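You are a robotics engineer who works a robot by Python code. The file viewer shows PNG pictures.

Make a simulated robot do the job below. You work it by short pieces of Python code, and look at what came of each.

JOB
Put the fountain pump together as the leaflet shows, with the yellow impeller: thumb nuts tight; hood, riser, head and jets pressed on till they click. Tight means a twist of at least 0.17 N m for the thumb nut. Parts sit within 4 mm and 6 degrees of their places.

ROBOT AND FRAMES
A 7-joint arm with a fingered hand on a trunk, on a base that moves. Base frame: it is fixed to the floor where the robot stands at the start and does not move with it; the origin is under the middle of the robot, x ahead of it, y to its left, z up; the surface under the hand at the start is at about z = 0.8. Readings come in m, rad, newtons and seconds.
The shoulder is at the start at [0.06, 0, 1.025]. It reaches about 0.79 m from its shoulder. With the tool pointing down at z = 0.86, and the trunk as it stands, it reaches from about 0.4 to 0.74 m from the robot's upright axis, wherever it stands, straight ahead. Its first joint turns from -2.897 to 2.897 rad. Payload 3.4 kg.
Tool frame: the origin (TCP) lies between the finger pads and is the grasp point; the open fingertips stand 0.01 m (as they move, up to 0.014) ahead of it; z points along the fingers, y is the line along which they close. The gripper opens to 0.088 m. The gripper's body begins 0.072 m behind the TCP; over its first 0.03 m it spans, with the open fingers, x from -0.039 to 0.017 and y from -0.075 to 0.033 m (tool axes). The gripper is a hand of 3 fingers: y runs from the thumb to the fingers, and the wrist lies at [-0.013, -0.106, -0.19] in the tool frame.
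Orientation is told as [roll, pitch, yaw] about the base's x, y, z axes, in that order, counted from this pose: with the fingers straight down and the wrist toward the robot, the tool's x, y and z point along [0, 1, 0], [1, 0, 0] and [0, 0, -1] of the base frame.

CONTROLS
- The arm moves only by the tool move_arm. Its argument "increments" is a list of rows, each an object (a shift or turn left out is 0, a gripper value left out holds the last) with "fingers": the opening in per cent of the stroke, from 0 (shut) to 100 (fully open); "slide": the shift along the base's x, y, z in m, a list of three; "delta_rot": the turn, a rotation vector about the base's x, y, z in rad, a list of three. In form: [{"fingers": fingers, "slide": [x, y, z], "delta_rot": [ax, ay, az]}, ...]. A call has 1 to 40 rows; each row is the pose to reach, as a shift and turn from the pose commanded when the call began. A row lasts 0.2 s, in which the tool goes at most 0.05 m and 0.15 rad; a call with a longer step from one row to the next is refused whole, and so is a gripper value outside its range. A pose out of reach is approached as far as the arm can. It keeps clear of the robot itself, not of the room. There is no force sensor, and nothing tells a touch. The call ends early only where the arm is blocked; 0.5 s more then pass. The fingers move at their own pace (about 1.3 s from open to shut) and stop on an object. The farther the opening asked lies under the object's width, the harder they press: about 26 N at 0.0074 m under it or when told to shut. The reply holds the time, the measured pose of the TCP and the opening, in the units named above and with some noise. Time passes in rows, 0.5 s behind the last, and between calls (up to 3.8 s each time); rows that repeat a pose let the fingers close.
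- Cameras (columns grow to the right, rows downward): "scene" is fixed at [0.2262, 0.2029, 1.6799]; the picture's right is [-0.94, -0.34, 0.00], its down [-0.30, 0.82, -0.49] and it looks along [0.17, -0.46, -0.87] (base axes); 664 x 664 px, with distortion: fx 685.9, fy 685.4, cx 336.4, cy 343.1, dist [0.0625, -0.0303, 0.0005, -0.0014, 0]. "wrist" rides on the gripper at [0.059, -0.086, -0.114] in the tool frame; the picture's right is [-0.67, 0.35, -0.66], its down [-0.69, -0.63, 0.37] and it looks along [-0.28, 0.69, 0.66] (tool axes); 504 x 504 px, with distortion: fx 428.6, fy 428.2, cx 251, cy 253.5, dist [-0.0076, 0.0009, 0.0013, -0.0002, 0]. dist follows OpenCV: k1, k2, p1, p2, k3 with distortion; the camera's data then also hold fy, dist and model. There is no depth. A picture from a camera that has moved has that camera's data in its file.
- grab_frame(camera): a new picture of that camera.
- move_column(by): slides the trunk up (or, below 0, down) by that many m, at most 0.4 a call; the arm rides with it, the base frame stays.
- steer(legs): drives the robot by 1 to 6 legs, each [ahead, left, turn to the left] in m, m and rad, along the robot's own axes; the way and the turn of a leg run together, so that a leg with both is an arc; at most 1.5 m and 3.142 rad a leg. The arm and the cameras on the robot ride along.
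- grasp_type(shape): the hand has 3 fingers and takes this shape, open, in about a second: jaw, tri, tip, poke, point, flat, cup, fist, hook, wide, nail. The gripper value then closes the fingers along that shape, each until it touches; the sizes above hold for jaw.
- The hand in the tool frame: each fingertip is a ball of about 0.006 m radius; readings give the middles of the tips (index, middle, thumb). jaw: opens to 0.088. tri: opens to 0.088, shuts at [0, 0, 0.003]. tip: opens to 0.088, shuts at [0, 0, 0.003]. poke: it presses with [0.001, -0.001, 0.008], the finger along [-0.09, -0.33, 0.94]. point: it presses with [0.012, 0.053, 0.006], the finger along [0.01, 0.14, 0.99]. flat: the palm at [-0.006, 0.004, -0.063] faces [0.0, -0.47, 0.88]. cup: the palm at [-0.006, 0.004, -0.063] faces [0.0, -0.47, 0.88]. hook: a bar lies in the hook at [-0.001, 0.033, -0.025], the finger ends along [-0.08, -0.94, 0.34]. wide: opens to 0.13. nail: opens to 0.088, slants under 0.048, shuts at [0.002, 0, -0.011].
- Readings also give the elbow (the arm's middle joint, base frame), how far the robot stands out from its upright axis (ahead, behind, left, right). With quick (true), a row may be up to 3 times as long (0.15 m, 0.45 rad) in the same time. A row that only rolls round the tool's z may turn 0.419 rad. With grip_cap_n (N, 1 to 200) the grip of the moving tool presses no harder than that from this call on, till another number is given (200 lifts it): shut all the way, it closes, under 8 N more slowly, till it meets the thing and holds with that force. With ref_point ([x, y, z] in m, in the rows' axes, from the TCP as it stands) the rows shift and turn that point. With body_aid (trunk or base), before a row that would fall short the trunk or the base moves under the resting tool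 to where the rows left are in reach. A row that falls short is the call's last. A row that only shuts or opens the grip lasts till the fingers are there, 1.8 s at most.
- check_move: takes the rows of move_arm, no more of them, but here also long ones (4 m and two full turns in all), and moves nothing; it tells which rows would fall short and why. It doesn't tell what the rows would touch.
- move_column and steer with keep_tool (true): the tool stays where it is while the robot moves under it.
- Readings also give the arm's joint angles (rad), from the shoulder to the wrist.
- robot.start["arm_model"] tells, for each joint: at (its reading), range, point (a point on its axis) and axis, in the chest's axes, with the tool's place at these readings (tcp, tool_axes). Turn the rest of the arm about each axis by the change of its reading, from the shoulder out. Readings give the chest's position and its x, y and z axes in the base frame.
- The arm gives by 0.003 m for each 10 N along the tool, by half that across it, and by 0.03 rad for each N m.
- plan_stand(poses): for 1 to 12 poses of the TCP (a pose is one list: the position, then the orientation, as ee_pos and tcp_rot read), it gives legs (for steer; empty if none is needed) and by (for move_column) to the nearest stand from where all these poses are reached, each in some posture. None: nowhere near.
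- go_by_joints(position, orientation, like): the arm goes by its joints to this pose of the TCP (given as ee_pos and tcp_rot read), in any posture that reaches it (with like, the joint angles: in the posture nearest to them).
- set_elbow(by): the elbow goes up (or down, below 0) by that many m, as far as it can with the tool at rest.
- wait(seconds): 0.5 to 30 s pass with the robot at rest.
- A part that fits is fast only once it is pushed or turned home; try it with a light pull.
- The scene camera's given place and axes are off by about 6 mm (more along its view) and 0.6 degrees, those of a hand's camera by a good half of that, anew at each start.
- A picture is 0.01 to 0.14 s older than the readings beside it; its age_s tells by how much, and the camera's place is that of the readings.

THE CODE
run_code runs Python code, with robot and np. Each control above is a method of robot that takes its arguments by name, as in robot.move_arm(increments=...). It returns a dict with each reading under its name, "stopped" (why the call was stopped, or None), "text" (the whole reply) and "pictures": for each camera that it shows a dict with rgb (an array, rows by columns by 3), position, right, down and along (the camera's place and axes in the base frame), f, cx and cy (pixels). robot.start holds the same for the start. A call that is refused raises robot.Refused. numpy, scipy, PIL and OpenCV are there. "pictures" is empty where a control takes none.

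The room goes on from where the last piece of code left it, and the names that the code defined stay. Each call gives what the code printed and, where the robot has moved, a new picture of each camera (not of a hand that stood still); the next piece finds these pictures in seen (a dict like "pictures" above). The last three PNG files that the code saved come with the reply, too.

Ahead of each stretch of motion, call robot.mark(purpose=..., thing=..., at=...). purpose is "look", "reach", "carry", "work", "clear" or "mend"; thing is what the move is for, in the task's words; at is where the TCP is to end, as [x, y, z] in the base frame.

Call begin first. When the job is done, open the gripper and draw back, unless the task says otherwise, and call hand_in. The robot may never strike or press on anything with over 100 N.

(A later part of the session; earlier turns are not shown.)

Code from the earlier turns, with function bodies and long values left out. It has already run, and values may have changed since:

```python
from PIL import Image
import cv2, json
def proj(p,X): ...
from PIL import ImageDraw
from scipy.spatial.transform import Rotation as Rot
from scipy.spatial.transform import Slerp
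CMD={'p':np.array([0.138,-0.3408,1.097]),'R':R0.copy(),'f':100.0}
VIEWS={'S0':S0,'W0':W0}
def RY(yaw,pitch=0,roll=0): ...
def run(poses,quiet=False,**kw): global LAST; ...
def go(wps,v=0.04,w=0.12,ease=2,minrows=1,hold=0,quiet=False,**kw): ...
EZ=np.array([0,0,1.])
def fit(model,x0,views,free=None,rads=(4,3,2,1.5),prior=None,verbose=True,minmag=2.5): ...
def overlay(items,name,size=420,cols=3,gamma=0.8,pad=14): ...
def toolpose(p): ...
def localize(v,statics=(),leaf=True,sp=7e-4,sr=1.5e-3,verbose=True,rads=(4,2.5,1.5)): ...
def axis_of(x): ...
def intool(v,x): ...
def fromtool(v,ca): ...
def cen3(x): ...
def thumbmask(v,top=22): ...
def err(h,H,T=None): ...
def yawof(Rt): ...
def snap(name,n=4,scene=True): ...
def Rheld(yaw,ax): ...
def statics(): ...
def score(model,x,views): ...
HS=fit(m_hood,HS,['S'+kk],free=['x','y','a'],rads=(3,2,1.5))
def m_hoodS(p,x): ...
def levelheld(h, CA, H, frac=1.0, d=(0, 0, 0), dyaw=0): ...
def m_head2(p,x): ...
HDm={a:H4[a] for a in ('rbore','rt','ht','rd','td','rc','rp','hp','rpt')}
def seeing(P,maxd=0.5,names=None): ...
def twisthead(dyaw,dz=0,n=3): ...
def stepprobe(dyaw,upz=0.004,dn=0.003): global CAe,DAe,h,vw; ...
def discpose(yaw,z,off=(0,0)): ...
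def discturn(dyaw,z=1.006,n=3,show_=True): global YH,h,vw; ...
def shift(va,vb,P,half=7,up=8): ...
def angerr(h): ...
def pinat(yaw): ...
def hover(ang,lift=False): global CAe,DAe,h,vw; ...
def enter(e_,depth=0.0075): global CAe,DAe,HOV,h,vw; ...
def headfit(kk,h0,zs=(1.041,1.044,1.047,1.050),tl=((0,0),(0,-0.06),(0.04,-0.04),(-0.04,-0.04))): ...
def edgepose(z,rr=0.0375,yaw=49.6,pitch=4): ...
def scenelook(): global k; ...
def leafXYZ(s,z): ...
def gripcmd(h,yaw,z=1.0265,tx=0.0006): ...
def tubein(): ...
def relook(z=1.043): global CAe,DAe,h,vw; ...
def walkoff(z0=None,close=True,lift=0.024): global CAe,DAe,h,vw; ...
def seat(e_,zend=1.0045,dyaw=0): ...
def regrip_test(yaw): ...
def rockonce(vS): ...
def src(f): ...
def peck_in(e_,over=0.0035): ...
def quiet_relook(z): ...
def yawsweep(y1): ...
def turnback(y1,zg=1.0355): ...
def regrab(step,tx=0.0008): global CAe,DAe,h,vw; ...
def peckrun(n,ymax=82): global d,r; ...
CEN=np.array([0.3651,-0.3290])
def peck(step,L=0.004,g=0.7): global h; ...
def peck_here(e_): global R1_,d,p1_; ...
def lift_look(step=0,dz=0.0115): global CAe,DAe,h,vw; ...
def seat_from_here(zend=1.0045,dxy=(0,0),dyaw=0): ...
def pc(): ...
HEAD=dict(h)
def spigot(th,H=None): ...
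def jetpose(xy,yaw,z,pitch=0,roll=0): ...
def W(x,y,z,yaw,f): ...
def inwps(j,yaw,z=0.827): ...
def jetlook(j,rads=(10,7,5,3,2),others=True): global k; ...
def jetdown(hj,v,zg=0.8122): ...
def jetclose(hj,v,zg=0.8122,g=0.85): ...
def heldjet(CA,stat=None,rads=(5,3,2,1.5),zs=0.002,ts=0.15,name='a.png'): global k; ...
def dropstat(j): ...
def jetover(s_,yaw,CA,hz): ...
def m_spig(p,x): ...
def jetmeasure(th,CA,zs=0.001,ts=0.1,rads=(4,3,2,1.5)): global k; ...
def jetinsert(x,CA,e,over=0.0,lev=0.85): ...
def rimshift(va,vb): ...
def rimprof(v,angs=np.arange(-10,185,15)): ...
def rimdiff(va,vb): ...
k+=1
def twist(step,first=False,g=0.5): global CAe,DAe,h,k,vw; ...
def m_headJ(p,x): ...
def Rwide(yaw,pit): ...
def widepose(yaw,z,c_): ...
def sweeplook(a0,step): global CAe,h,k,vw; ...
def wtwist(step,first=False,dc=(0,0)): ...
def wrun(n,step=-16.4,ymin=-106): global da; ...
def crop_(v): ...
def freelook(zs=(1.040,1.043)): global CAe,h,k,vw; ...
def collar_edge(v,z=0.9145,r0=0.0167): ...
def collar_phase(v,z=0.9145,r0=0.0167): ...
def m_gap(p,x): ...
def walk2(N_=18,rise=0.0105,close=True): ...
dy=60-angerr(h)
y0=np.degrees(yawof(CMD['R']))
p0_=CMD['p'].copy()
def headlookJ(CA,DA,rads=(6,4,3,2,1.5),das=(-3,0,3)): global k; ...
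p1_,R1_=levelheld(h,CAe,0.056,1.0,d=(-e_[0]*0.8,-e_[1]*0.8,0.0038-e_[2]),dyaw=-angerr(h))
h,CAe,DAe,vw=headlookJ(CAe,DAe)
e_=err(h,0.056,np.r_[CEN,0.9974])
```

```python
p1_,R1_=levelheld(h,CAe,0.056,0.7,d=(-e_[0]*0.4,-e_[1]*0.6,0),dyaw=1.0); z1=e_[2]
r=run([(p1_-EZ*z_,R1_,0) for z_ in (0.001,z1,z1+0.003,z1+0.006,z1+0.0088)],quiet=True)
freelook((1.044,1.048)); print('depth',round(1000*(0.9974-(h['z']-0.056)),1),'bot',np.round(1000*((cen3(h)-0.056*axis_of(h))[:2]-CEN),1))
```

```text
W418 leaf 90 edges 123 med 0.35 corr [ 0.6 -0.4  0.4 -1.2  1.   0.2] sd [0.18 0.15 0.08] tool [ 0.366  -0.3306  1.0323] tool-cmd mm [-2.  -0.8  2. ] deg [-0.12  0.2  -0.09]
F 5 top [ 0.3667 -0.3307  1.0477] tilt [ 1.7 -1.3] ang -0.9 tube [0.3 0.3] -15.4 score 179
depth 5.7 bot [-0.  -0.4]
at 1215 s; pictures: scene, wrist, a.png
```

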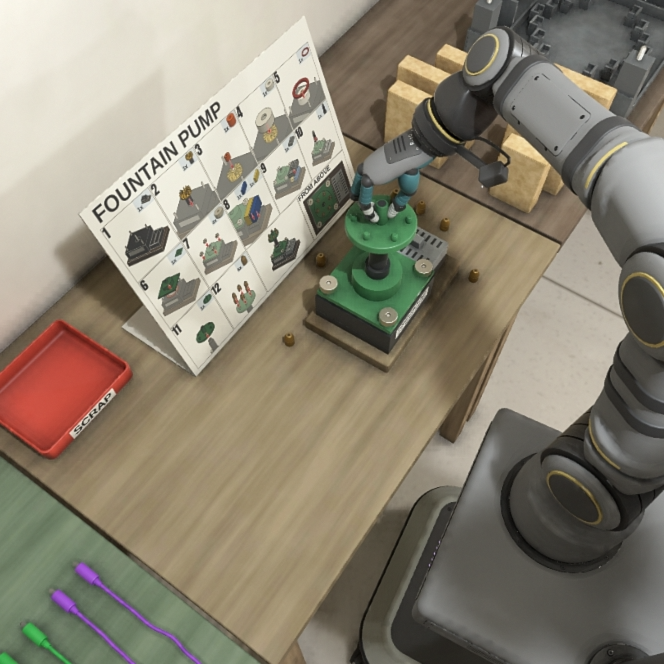

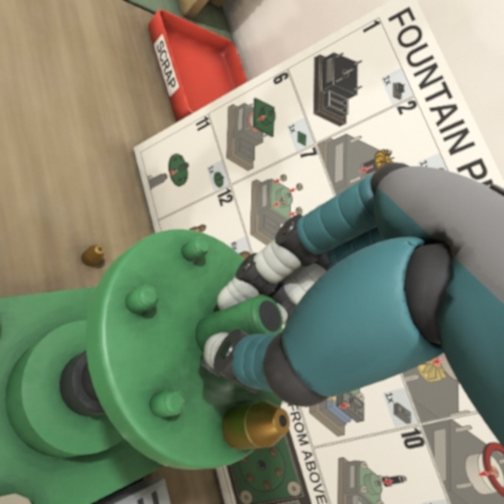

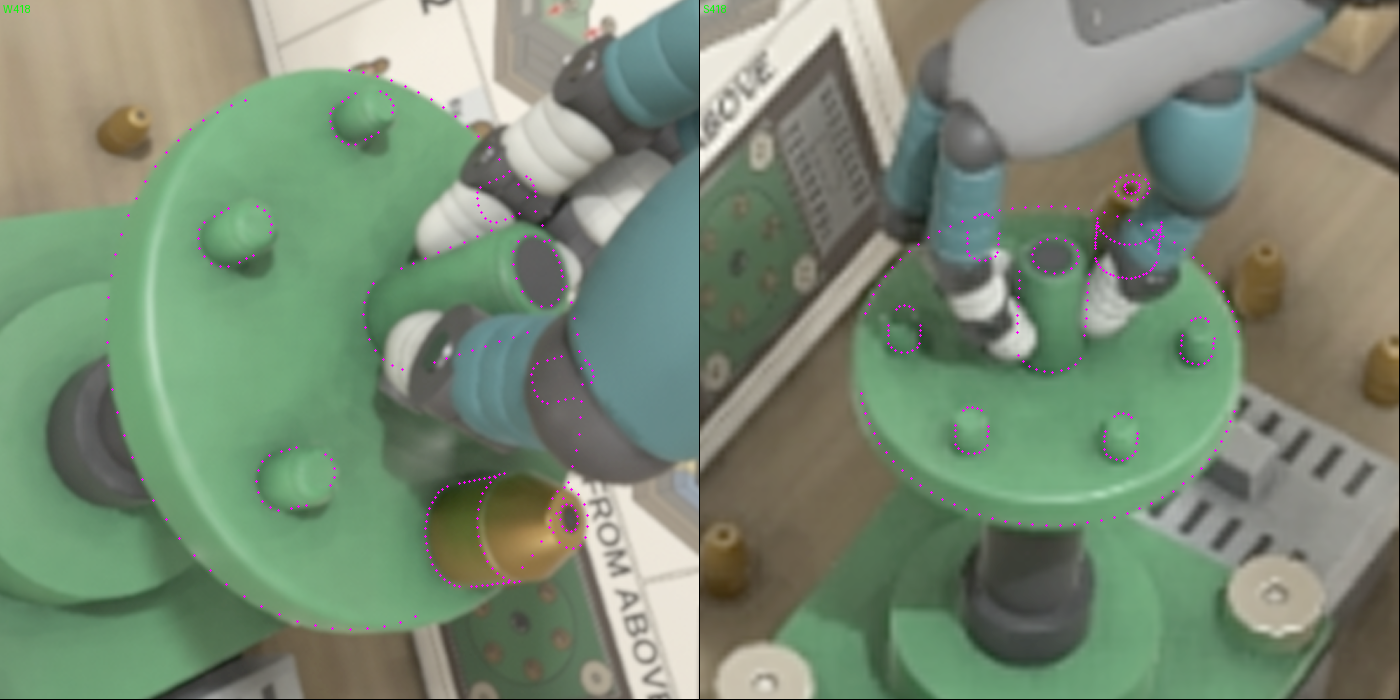

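```python
for i in list(range(266,279))+[298,299,300,301,302,303]:
    v='W%d'%i; p=VIEWS[v]; best=None
    if p.get('mask') is None: thumbmask(v,22)
    for z_ in (1.041,1.045,1.05):
      for a0 in (0,):
        x=dict(HEAD,tx=0.,ty=0.,z=z_,a=HEAD['a']-np.radians(2.5)); x=fit(m_head2,x,[v,'S%d'%i],free=['x','y','z','tx','ty','a'],rads=(6,4,3,2,1.5),prior={'z':(z_,0.003),'tx':(0,0.05),'ty':(0,0.05)},minmag=1.5,verbose=False); s=score(m_head2,x,[v,'S%d'%i])
        if best is None or s>best[0]: best=(s,x)
    x=best[1]; t_=toolpose(p)[0]; print(i,p['rd']['t'],'z',round(x['z'],4),'tilt',np.round(np.degrees([x['tx'],x['ty']]),1),'cmd',np.round(p['cmd']['p'],4),'tool-cmd',np.round(1000*(t_-p['cmd']['p']),1),'f',p['cmd']['f'],round(best[0]))
```

```text
266 933.2 z 1.0402 tilt [-1.2 -0.7] cmd [ 0.366  -0.3282  1.009 ] tool-cmd [-3.6  1.9 10.5] f 14 125
267 933.2 z 1.0407 tilt [-0.8 -0.1] cmd [ 0.366  -0.3282  1.009 ] tool-cmd [-2.5  2.2 10.1] f 14 156
268 934.4 z 1.0407 tilt [0.  0.1] cmd [ 0.3668 -0.3287  1.0052] tool-cmd [-2.4  2.6 13.2] f 14 143
269 936.2 z 1.0411 tilt [ 1.9 -2.3] cmd [ 0.3662 -0.3283  1.0277] tool-cmd [-0.4  2.3 -3.2] f 0 148
270 937.0 z 1.0409 tilt [ 1.8 -2.6] cmd [ 0.3662 -0.3293  1.0277] tool-cmd [-0.2  1.8 -0.1] f 29 144
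271 937.0 z 1.0411 tilt [ 1.9 -2.5] cmd [ 0.3662 -0.3293  1.0277] tool-cmd [-0.3  1.3  0. ] f 29 147
272 937.7 z 1.041 tilt [ 1.8 -2.5] cmd [ 0.3662 -0.3293  1.0277] tool-cmd [-0.3  1.2 -0.3] f 29 162
273 939.5 z 1.0409 tilt [0.3 0.5] cmd [ 0.3675 -0.3299  0.9995] tool-cmd [-1.7  1.7 19.1] f 20 150
274 942.3 z 1.0409 tilt [ 0.3 -0.1] cmd [ 0.3662 -0.3311  1.0273] tool-cmd [-1.1  2.  -1.7] f 0 153
275 943.0 z 1.0414 tilt [ 1.6 -1.9] cmd [ 0.367  -0.3331  1.0293] tool-cmd [-1.   2.2 -2.9] f 0 151
276 944.7 z 1.0423 tilt [ 1.5 -1.1] cmd [ 0.366 -0.331  1.03 ] tool-cmd [-0.5  1.6 -2.1] f 0 143
277 947.8 z 1.0504 tilt [ 1.3 -3.4] cmd [ 0.3655 -0.3305  1.0365] tool-cmd [ 0.1  0.  -0.2] f 0 153
278 949.4 z 1.0569 tilt [3.3 0.4] cmd [ 0.365 -0.329  1.059] tool-cmd [-0.3  1.7  1. ] f 0 49
298 978.2 z 1.0412 tilt [0.1 0.1] cmd [ 0.366  -0.3289  1.0255] tool-cmd [-0.7  0.4  0.2] f 0 159
299 979.1 z 1.041 tilt [ 0.2 -0. ] cmd [ 0.367  -0.3315  1.0255] tool-cmd [-1.2  1.9  0.1] f 0 159
300 980.0 z 1.0413 tilt [ 0.4 -0.4] cmd [ 0.3678 -0.3335  1.0255] tool-cmd [-1.6  2.9  0.1] f 0 155
301 981.3 z 1.0405 tilt [ 0.5 -1.1] cmd [ 0.3666 -0.3305  1.0255] tool-cmd [-1.6  0.9 -0.1] f 22 163
302 987.2 z 1.0448 tilt [-4.7  4.8] cmd [ 0.366 -0.329  1.052] tool-cmd [-2.   0.2 -1.4] f 0 53
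303 988.3 z 1.0516 tilt [ 1. -4.] cmd [ 0.3664 -0.3265  1.0434] tool-cmd [-1.2  0.6 -0. ] f 0.0 69
at 1215 s; pictures: none, as the robot has not moved
```

```python
HA={388:363.2,389:362.6,390:362.2,391:352.7,392:337.5,393:320.8,394:305.1,395:287.9,396:270.3,397:251.4,398:233.5,399:215.1,400:215.0,401:204.2,402:181.9,403:165.1,404:147.7,405:128.9,406:110.5,407:92.7,408:74.0,409:59.9,410:57.5,411:58.3,412:58.0,413:57.9,414:58.0,415:None,416:None,417:None,418:None}
for i in HA:
    v='W%d'%i; th,am,ns=collar_phase(v); print(i,round(np.degrees(VIEWS[v]['rd']['tcp_rot'][2])),'phase',round(th,1),'amp',round(am),'noise',round(ns),'| if turning along:',None if HA[i] is None else round((7.2+HA[i]-362.4)%15,1),'| if 23%:',None if HA[i] is None else round((7.2+0.225*(HA[i]-362.4))%15,1))
```

```text
388 52 phase 8.0 amp 29 noise 26 | if turning along: 8.0 | if 23%: 7.4
389 36 phase 7.0 amp 45 noise 21 | if turning along: 7.4 | if 23%: 7.2
390 50 phase 7.9 amp 43 noise 28 | if turning along: 7.0 | if 23%: 7.2
391 34 phase 4.1 amp 37 noise 18 | if turning along: 12.5 | if 23%: 5.0
392 18 phase 0.9 amp 38 noise 20 | if turning along: 12.3 | if 23%: 1.6
393 2 phase 12.1 amp 43 noise 20 | if turning along: 10.6 | if 23%: 12.8
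394 -15 phase 8.3 amp 47 noise 24 | if turning along: 9.9 | if 23%: 9.3
395 -31 phase 4.3 amp 51 noise 15 | if turning along: 7.7 | if 23%: 5.4
396 -50 phase 14.6 amp 77 noise 50 | if turning along: 5.1 | if 23%: 1.5
397 -68 phase 9.3 amp 60 noise 45 | if turning along: 1.2 | if 23%: 12.2
398 -86 phase 6.9 amp 33 noise 45 | if turning along: 13.3 | if 23%: 8.2
399 -105 phase 13.3 amp 38 noise 82 | if turning along: 9.9 | if 23%: 4.1
400 80 phase 2.3 amp 38 noise 29 | if turning along: 9.8 | if 23%: 4.0
401 65 phase 14.0 amp 46 noise 19 | if turning along: 14.0 | if 23%: 1.6
402 46 phase 10.8 amp 42 noise 21 | if turning along: 6.7 | if 23%: 11.6
403 28 phase 7.9 amp 37 noise 17 | if turning along: 4.9 | if 23%: 7.8
404 9 phase 4.7 amp 43 noise 14 | if turning along: 2.5 | if 23%: 3.9
405 -9 phase 1.7 amp 53 noise 20 | if turning along: 13.7 | if 23%: 14.7
406 -28 phase 12.7 amp 38 noise 26 | if turning along: 10.3 | if 23%: 10.5
407 -46 phase 10.6 amp 41 noise 20 | if turning along: 7.5 | if 23%: 6.5
408 -64 phase 7.1 amp 36 noise 53 | if turning along: 3.8 | if 23%: 2.3
409 -78 phase 2.1 amp 46 noise 33 | if turning along: 4.7 | if 23%: 14.1
410 -78 phase 15.0 amp 52 noise 25 | if turning along: 2.3 | if 23%: 13.6
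411 -38 phase 0.7 amp 39 noise 17 | if turning along: 3.1 | if 23%: 13.8
412 -38 phase 14.8 amp 45 noise 14 | if turning along: 2.8 | if 23%: 13.7
413 -38 phase 14.9 amp 38 noise 21 | if turning along: 2.7 | if 23%: 13.7
414 -38 phase 0.2 amp 43 noise 20 | if turning along: 2.8 | if 23%: 13.7
415 -38 phase 0.2 amp 50 noise 19 | if turning along: None | if 23%: None
416 28 phase 0.2 amp 46 noise 17 | if turning along: None | if 23%: None
417 25 phase 14.7 amp 36 noise 25 | if turning along: None | if 23%: None
418 26 phase 0.3 amp 41 noise 19 | if turning along: None | if 23%: None
at 1215 s; pictures: none, as the robot has not moved
```

```python
robot.mark(purpose='mend',thing='head (seat it at the untried angle to the riser)',at=[0.365,-0.329,1.022])
CAe=intool('W417',dict(HEAD,**fromtool('W417',CAe))) if False else (np.array([0.0004,0.0005,-0.0152]),np.array([-0.012,0.023,-1.0])/np.linalg.norm([-0.012,0.023,-1.0]))
DAe=h['a']-yawof(toolpose(VIEWS[vw])[1]); dy=-25-angerr(h); y0=np.degrees(yawof(CMD['R']))
R1_=Rheld(y0+dy,CAe[1]); p1_=np.r_[CEN,0.9974+0.004]-R1_@(CAe[0]-0.056*CAe[1])-np.array([-0.0018,0.0008,-0.001]); p0_=CMD['p'].copy(); print(p1_,y0+dy)
r=go([(p0_+EZ*0.012,CMD['R'],0),(np.r_[(p0_[:2]+p1_[:2])/2,1.064],Rheld(y0+dy*0.5,CAe[1]),0),(p1_+EZ*0.008,R1_,0),(p1_,R1_,0)],v=0.012,w=0.1,ease=1,quiet=True)
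h,CAe,DAe,vw=headlookJ(CAe,DAe); e_=err(h,0.056,np.r_[CEN,0.9974])
```

```text
[ 0.3668 -0.3304  1.0432] 1.7473675310050396
W419 leaf 90 edges 151 med 0.37 corr [ 0.5 -0.1  0.8 -0.6  0.4 -1. ] sd [0.16 0.18 0.07] tool [ 0.3648 -0.3305  1.0433] tool-cmd mm [-2.  -0.1  0.1] deg [ 0.14 -0.08  0.24]
score 192 in tool [ -0.7   0.8 -14.9] [-0.039  0.029 -0.999] angle err -24.4
top err mm [ 0.12 -2.03] z 1.0582 | bottom err mm [-0.21 -0.4 ] z 1.0023 tilt deg [ 0.3 -1.7]
at 1217 s; pictures: scene, wrist, a.png
```

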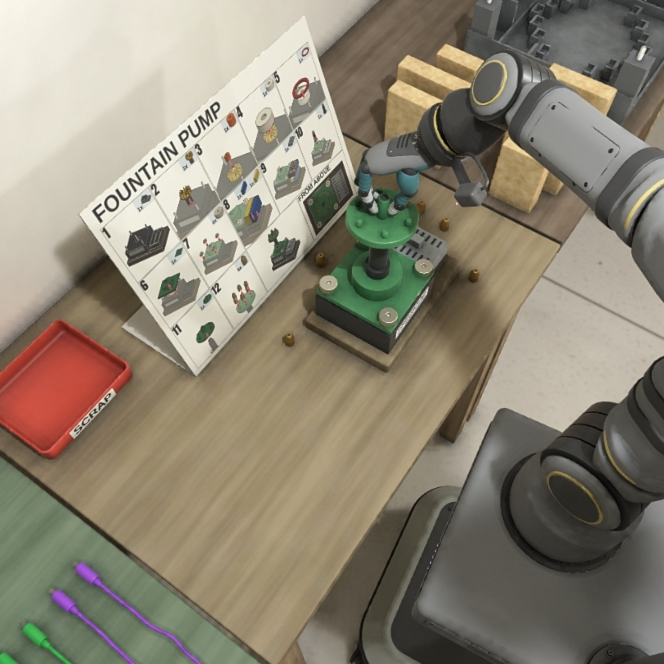

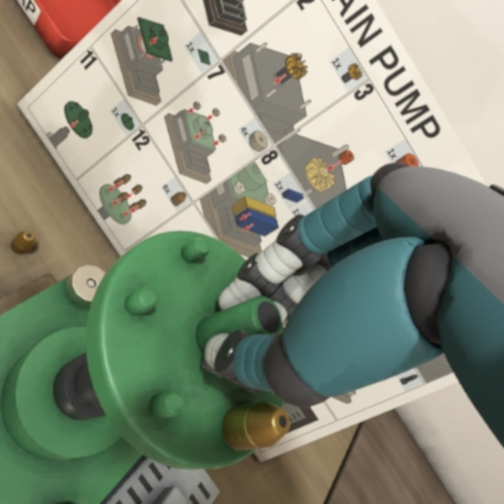

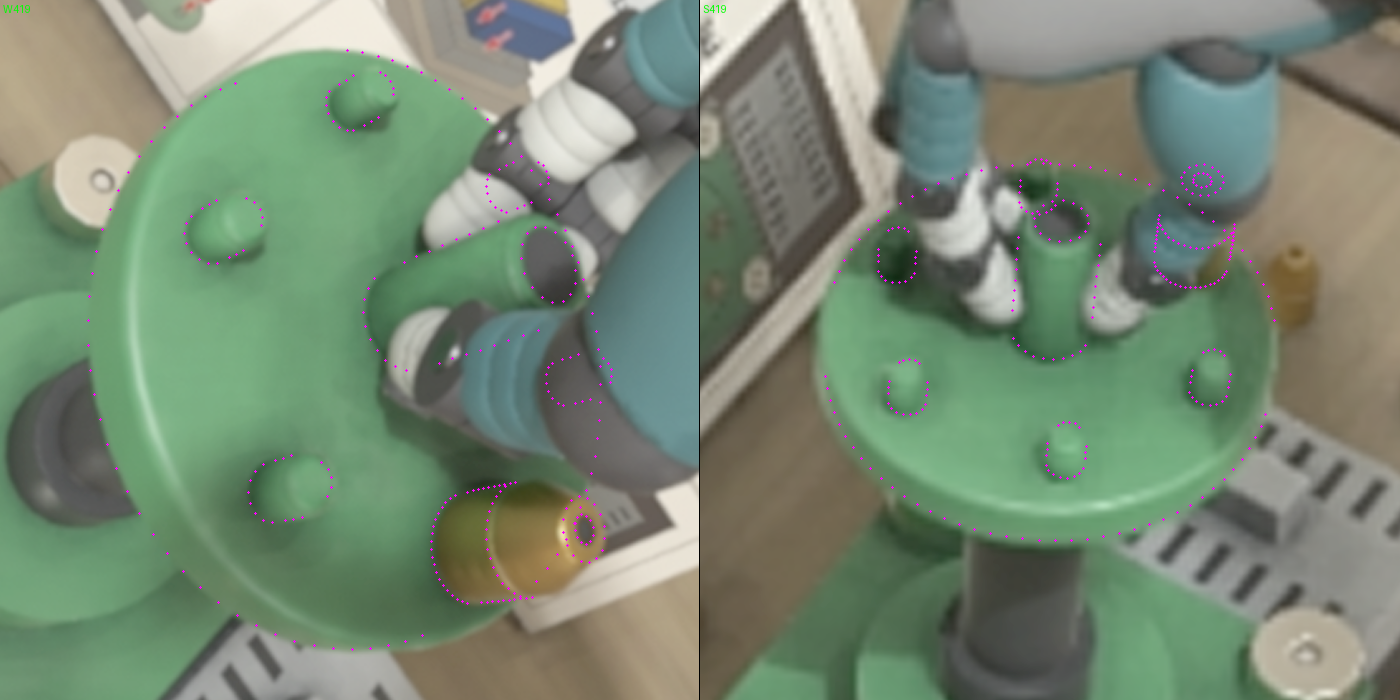

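```python
robot.mark(purpose='work',thing='head (press home)',at=[0.365,-0.329,1.02])
p1_,R1_=levelheld(h,CAe,0.056,1.0,d=(-e_[0]*0.5,(0.0004-e_[1])*0.7,0)); z1=e_[2]
r=run([(p1_-EZ*z_,R1_,0) for z_ in (0.001,z1-0.001,z1+0.003,z1+0.006,z1+0.0088)],quiet=True)
freelook((1.044,1.048)); print('depth',round(1000*(0.9974-(h['z']-0.056)),1),'bot',np.round(1000*((cen3(h)-0.056*axis_of(h))[:2]-CEN),1))
def seat2(zend,cen=(0.3650,-0.3285)):
    yaw=np.degrees(yawof(CMD['R'])); p0_,Rc=CMD['p'].copy(),CMD['R']; t_,_=toolpose(VIEWS[vw]); off=(t_-p0_)*[1,1,0]
    Rl=RY(yaw,0.4,0.4); ti=tubein()/1000
    pe=np.r_[cen,0]-Rl@np.array([np.clip(ti[0],-0.002,0.002),ti[1],0])-(0.5*off+0.5*np.array([-0.0020,0.0010,0])); sl=Slerp([0,1],Rot.from_matrix([Rc,Rl]))
    n=int(np.ceil((p0_[2]-zend)/0.004)); poses=[]
    for i,z in enumerate(np.linspace(p0_[2],zend,n+1)[1:]):
        f_=min(1,(i+1)/min(2,n)); poses.append((np.r_[(p0_*(1-f_)+pe*f_)[:2],z],sl(min(1,(i+1)/min(4,n))).as_matrix(),0))
    r=run(poses,quiet=True); freelook((1.041,1.044)); print('depth',round(1000*(0.9974-(h['z']-0.056)),1))
if h['z']<1.051: seat2(1.008)
```

```text
W420 leaf 90 edges 155 med 0.4 corr [ 0.2 -0.5 -0.6 -0.3  0.9  0.6] sd [0.16 0.17 0.07] tool [ 0.3651 -0.3284  1.0322] tool-cmd mm [-1.6  0.2  2.7] deg [0.14 0.04 0.28]
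F 7 top [ 0.3655 -0.3282  1.0479] tilt [0.7 0.6] ang -24.5 tube [0.1 0.1] -15.6 score 204
depth 5.5 bot [-0.4  0.1]
W421 leaf 90 edges 148 med 0.35 corr [0.4 0.5 0.1 0.1 0.5 0.7] sd [0.16 0.17 0.07] tool [ 0.3659 -0.3291  1.0192] tool-cmd mm [-0.8  0.1 11.2] deg [-0.22 -0.41  0.01]
F 36 top [ 0.3651 -0.3284  1.0413] tilt [0.4 0.4] ang -24.6 tube [ 0.6 -1. ] -22.1 score 180
depth 12.1
at 1220 s; pictures: scene, wrist, a.png
```

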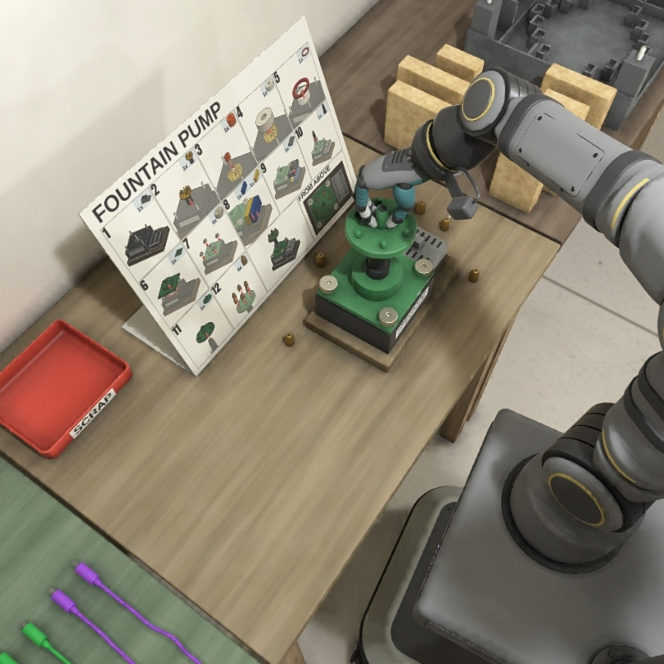

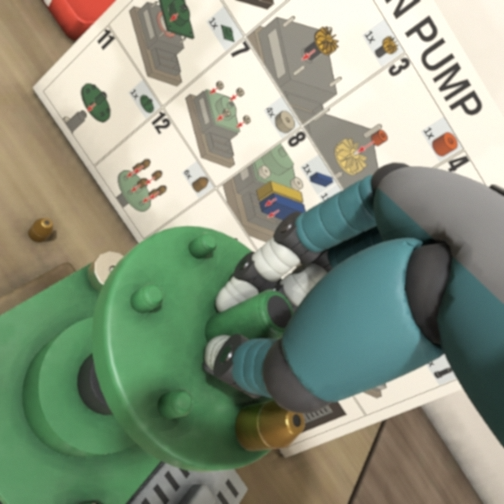

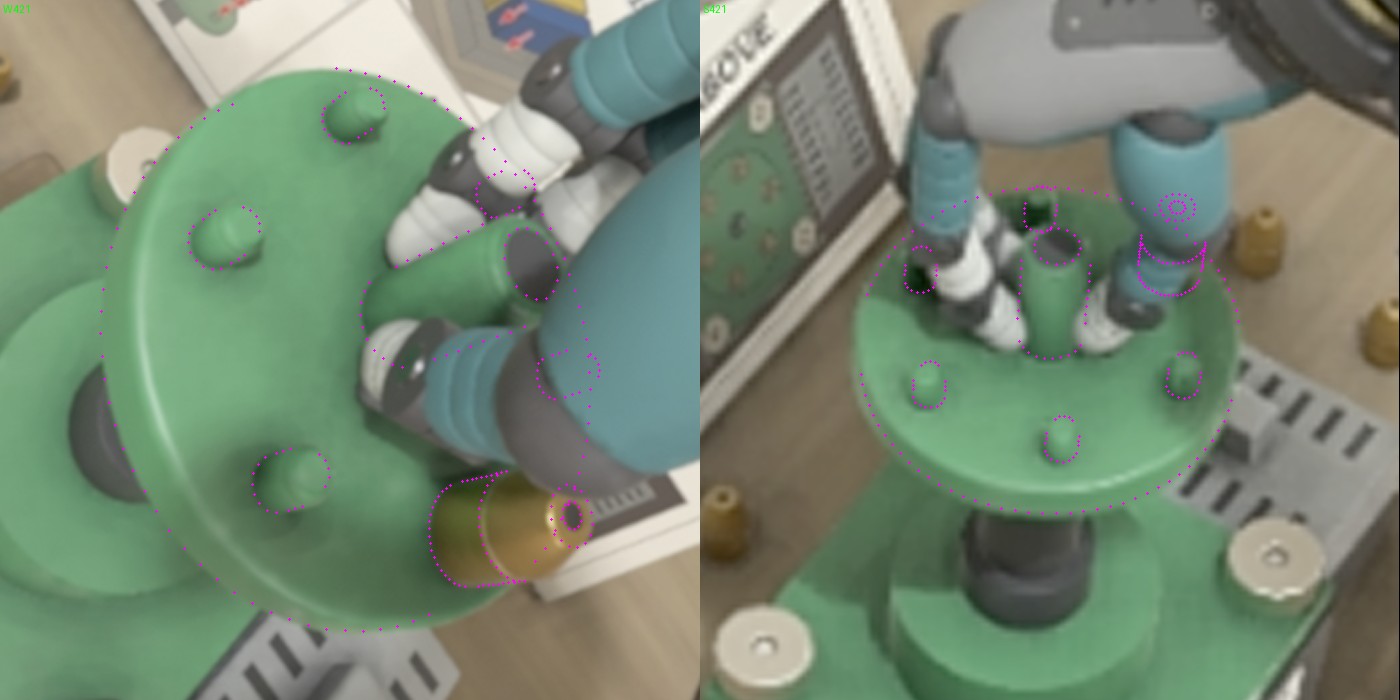

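```python
print(rimdiff('S381','S'+vw[1:])); vS_c='S'+vw[1:]; h_c=dict(h)
robot.mark(purpose='work',thing='head (light pull check)',at=[0.365,-0.329,1.028])
def pullrock(cyc=2,regrip=True,pull=0.0022):
    Rc=CMD['R']; p0_=CMD['p'].copy(); rows=[]
    if regrip:
        yaw=np.degrees(yawof(Rc)); Rc=RY(yaw); pg=np.array([0.3650,-0.3285,1.0262])-Rc@np.array([0.0004,0.0005,0])-np.array([-0.0013,0.0005,0])
        rows=[(np.r_[p0_[:2],1.014],CMD['R'],0),(np.r_[(p0_[:2]+pg[:2])/2,1.0205],Rc,22),(pg,Rc,22),(pg,Rc,0),(pg,Rc,0)]; cc=pg+EZ*pull
    else: cc=p0_+EZ*pull
    N_=6*cyc+1
    for i in range(N_):
        a_=2*np.pi*(i+0.5)/6; s_=min(1,(i+1)/2,(N_-1-i)/1.5); rows.append((cc+s_*(Rc@np.array([0.0024*np.cos(a_),0.0042*np.sin(a_),0])),Rc,0))
    r=run(rows,quiet=True,grip_cap_n=12); freelook((1.041,1.044,1.047)); print('rise',round(1000*(h['z']-h_c['z']),1),'rim',rimdiff(vS_c,'S'+vw[1:]))
pullrock(2)
```

```text
[ 1.5 -1.6  2.  -0.3 -0.2  0.   0.   0.  -0.2  2.  -0.2 -0.5  0.1]
W422 leaf 90 edges 148 med 0.4 corr [-0.4 -0.5  0.6 -0.4  0.5 -0.1] sd [0.16 0.18 0.07] tool [ 0.364  -0.329   1.0268] tool-cmd mm [-1.8  0.5 -1.6] deg [ 0.25  0.09 -0.01]
F -3 top [ 0.3646 -0.3294  1.0418] tilt [-0.2 -0.8] ang -24.1 tube [-0.3  0.6] -15.0 score 186
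rise 0.6 rim [-0.5 -0.4 -0.3 -0.2 -0.8 -0.9 -0.8 -0.7 -0.6 -0.6 -0.2  0.1  0. ]
at 1225 s; pictures: scene, wrist, a.png
```

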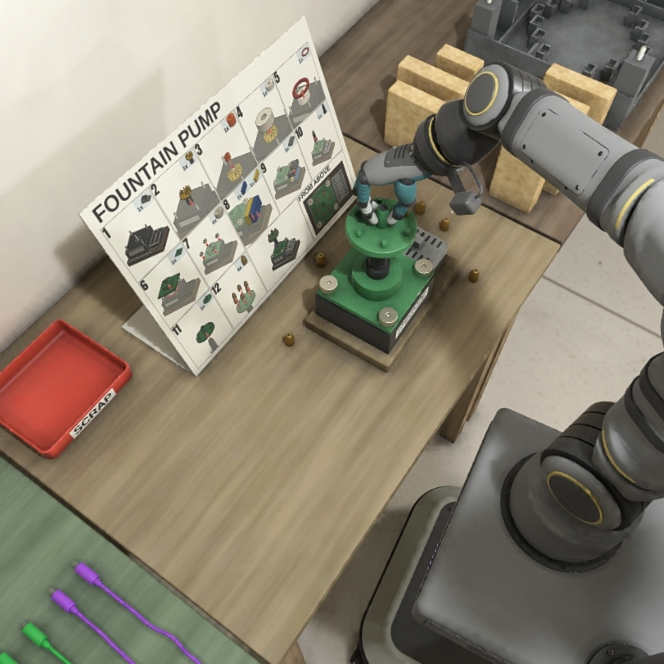

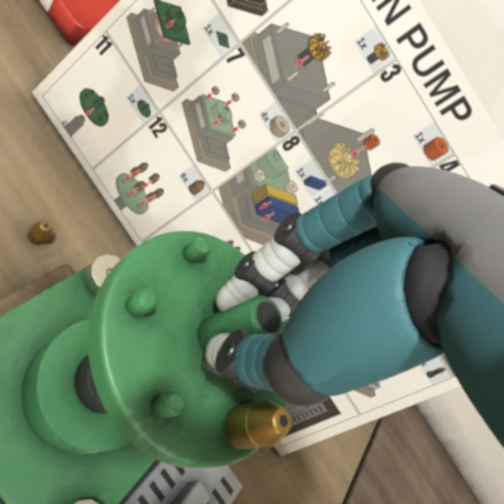

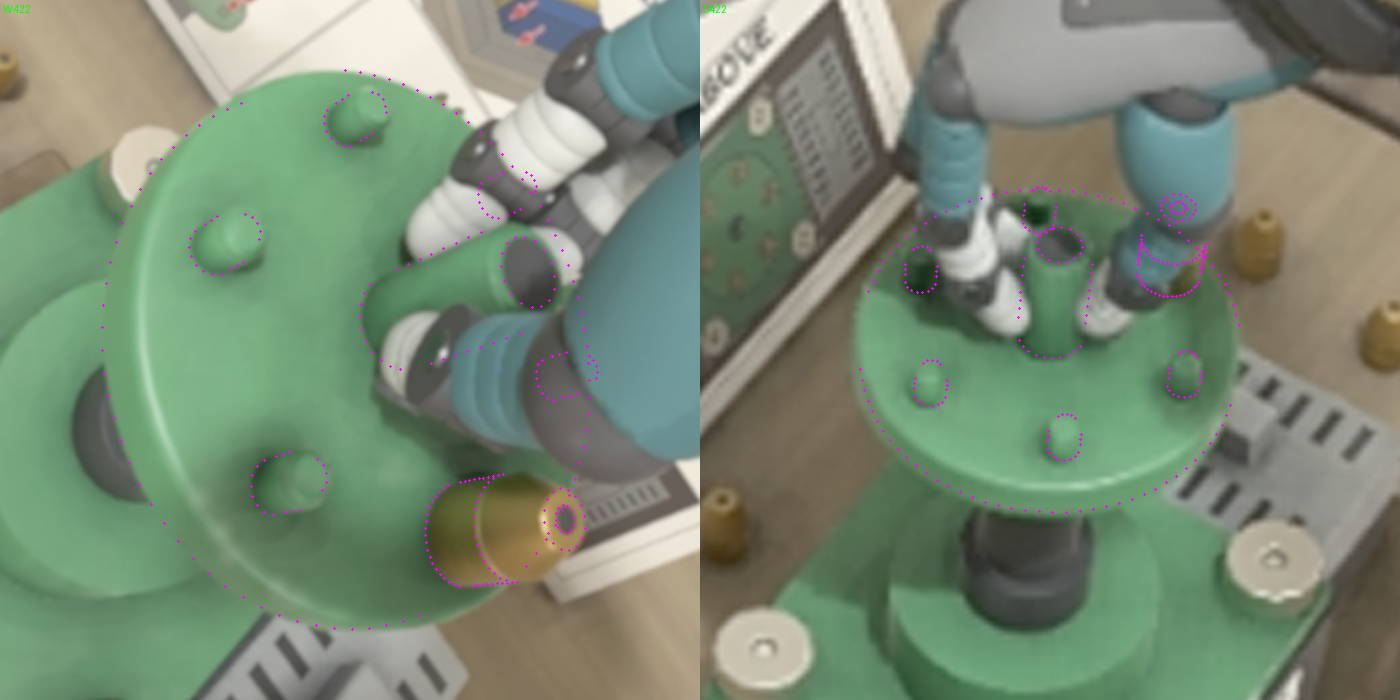

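```python
pullrock(2,regrip=False,pull=0.0015)
if h['z']-h_c['z']<0.003: pullrock(2,regrip=False,pull=float(np.clip(0.0026+(toolpose(VIEWS[vw])[0][2]-CMD['p'][2]),0,0.002)))
```

```text
W423 leaf 90 edges 147 med 0.4 corr [-0.2  0.3 -0.   0.3  0.6  0.7] sd [0.16 0.18 0.07] tool [ 0.3632 -0.329   1.0284] tool-cmd mm [-2.6  0.4 -1.5] deg [ 0.22  0.09 -0.03]
F -6 top [ 0.3644 -0.3295  1.0426] tilt [-0.5 -0.9] ang -24.2 tube [-0.2  1.3] -14.2 score 196
rise 1.4 rim [-0.7 -0.4 -0.6 -0.3 -1.1 -1.3 -1.3 -1.1 -1.  -0.9 -0.4  0.2 -0.1]
W424 leaf 90 edges 145 med 0.37 corr [ 0.8  0.4  1.2 -0.5  0.7  0.4] sd [0.16 0.18 0.07] tool [ 0.3639 -0.3289  1.0292] tool-cmd mm [-1.9  0.5 -1.7] deg [ 0.24  0.08 -0.03]
F -4 top [ 0.3639 -0.3298  1.0433] tilt [-1.  -1.3] ang -23.8 tube [-0.6  0.2] -14.1 score 203
rise 2.1 rim [-2.  -0.5 -1.3 -1.  -1.7 -2.  -1.9 -1.7 -1.5 -1.2 -0.7  0.1 -0.2]
at 1231 s; pictures: scene, wrist, a.png
```

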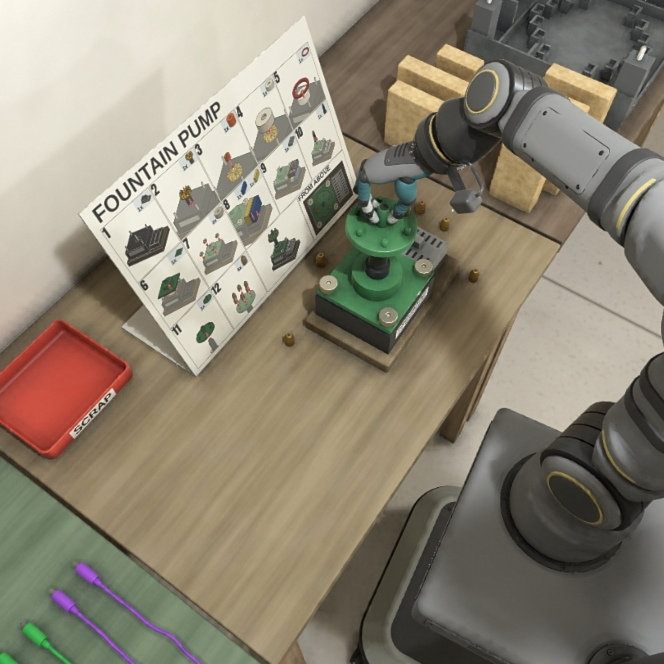

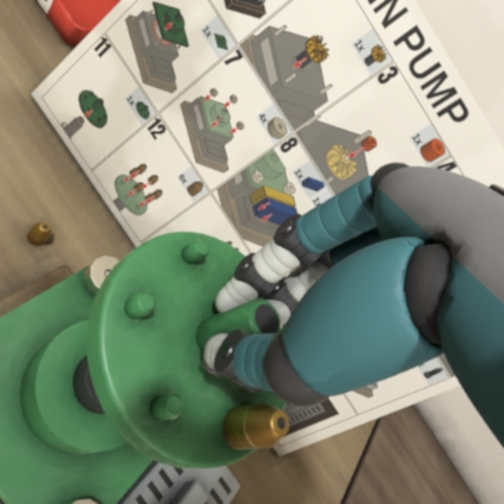

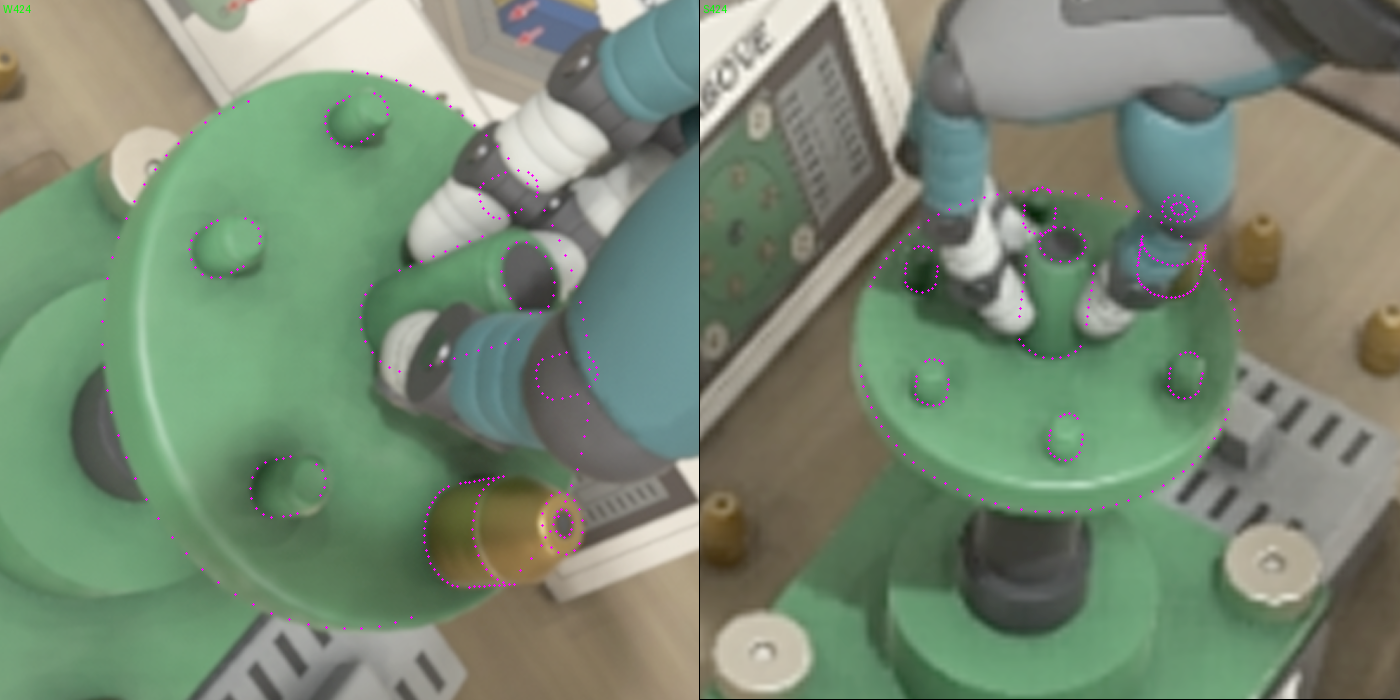

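```python
def profile(v,c_,z0,z1,rmax,fn=None,up=24):
    p=VIEWS[v]; cam=np.array(p['position']); dv=np.array([cam[0]-c_[0],cam[1]-c_[1],0]); dv/=np.linalg.norm(dv); side=np.cross(EZ,dv)
    S_=np.arange(-rmax,rmax,0.001/up); Z_=np.arange(z1,z0,-0.001/up); SS,ZZ=np.meshgrid(S_,Z_); P_=np.array([c_[0],c_[1],0])+SS[...,None]*side+ZZ[...,None]*EZ
    q_=proj(p,P_.reshape(-1,3)).reshape(SS.shape+(2,)).astype(np.float32); im=cv2.remap(np.clip(p['rgb'],0,255).astype(np.uint8),q_[...,0],q_[...,1],cv2.INTER_CUBIC); im=Image.fromarray((255*(im/255.)**0.6).astype(np.uint8)); d_=ImageDraw.Draw(im)
    for r_ in (-0.009,0.009): d_.line([((r_+rmax)*1000*up,0),((r_+rmax)*1000*up,im.size[1])],fill=(255,0,255))
    d_.text((3,3),v,fill=(0,255,0)); return im
ims=[profile(v,(0.3656,-0.3289),0.900,0.940,0.016,up=15) for v in ('W225','W224','W231','W232')]
r253=[('W252',None),('S256',None)]
t_,Rt=toolpose(VIEWS['W252']); 
ims2=[profile('S256',(0.3656,-0.3289),0.970,1.010,0.016,up=15),profile('W250',(0.2391,-0.3295),0.856,0.896,0.016,up=15),profile('W252',(0.3655,-0.3285),0.991,1.031,0.016,up=15),profile('W254',(0.3656,-0.3289),0.970,1.010,0.016,up=15)]
o=Image.new('RGB',(4*480,1200))
for i,im in enumerate(ims+ims2): o.paste(im,(480*(i%4),600*(i//4)))
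o.save('b.png')
```

```text
at 1231 s; pictures: b.png
```

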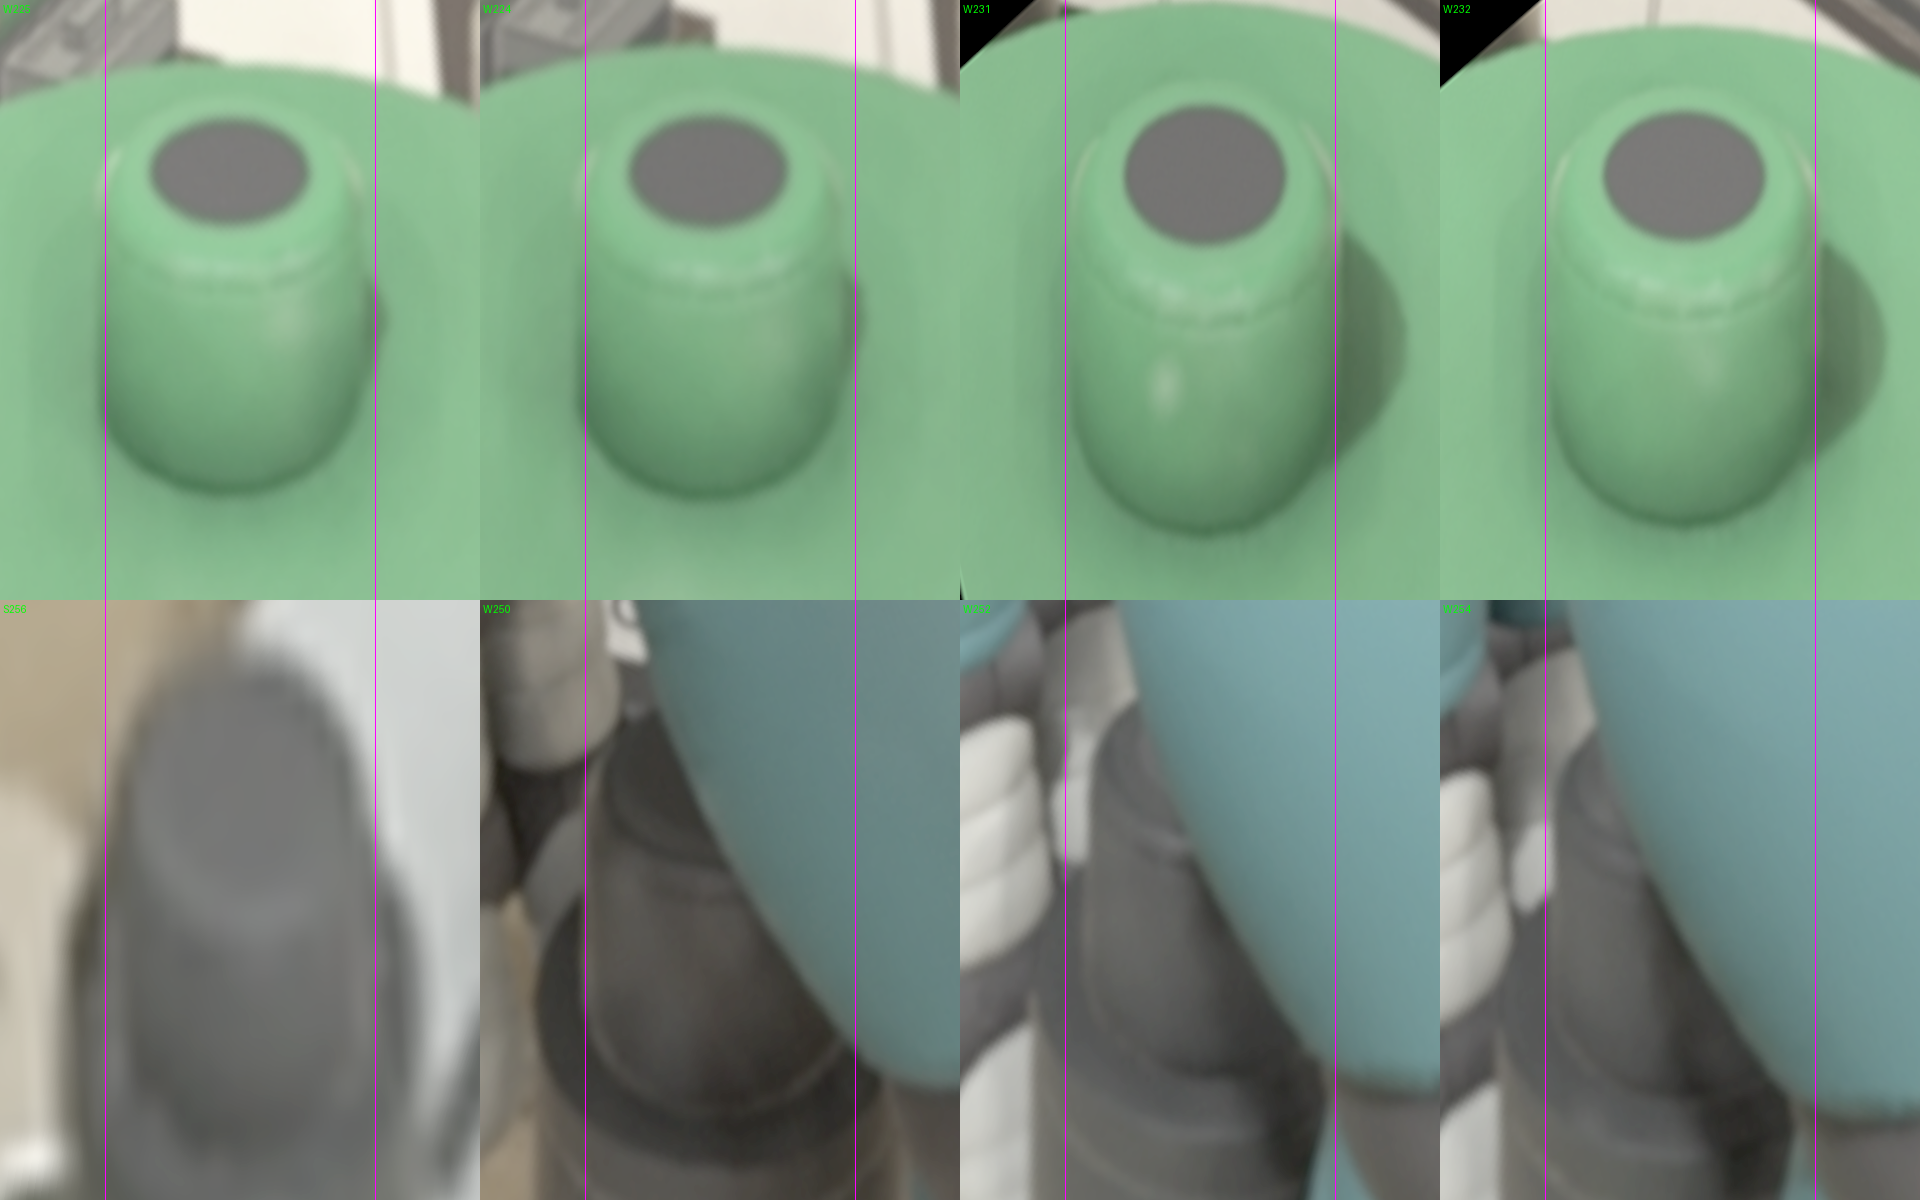

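```python
import inspect
from PIL import Image
a=robot.grab_frame(camera='scene'); b=robot.grab_frame(camera='wrist')
Image.fromarray(a['pictures']['scene']['rgb']).resize((1328,1328),Image.LANCZOS).save('s.png')
Image.fromarray(b['pictures']['wrist']['rgb']).resize((1008,1008),Image.LANCZOS).save('w.png')
import os; print(sorted([f for f in os.listdir('.') if f.endswith('.png')])[:80])
```

```text
['a.png', 'b.png', 'base.png', 'c.png', 'leaf.png', 'leaf_11.png', 'leaf_fin.png', 'leaf_top.png', 'leafw.png', 's.png', 'top.png', 'w.png']
at 1231 s; pictures: s.png, w.png
```

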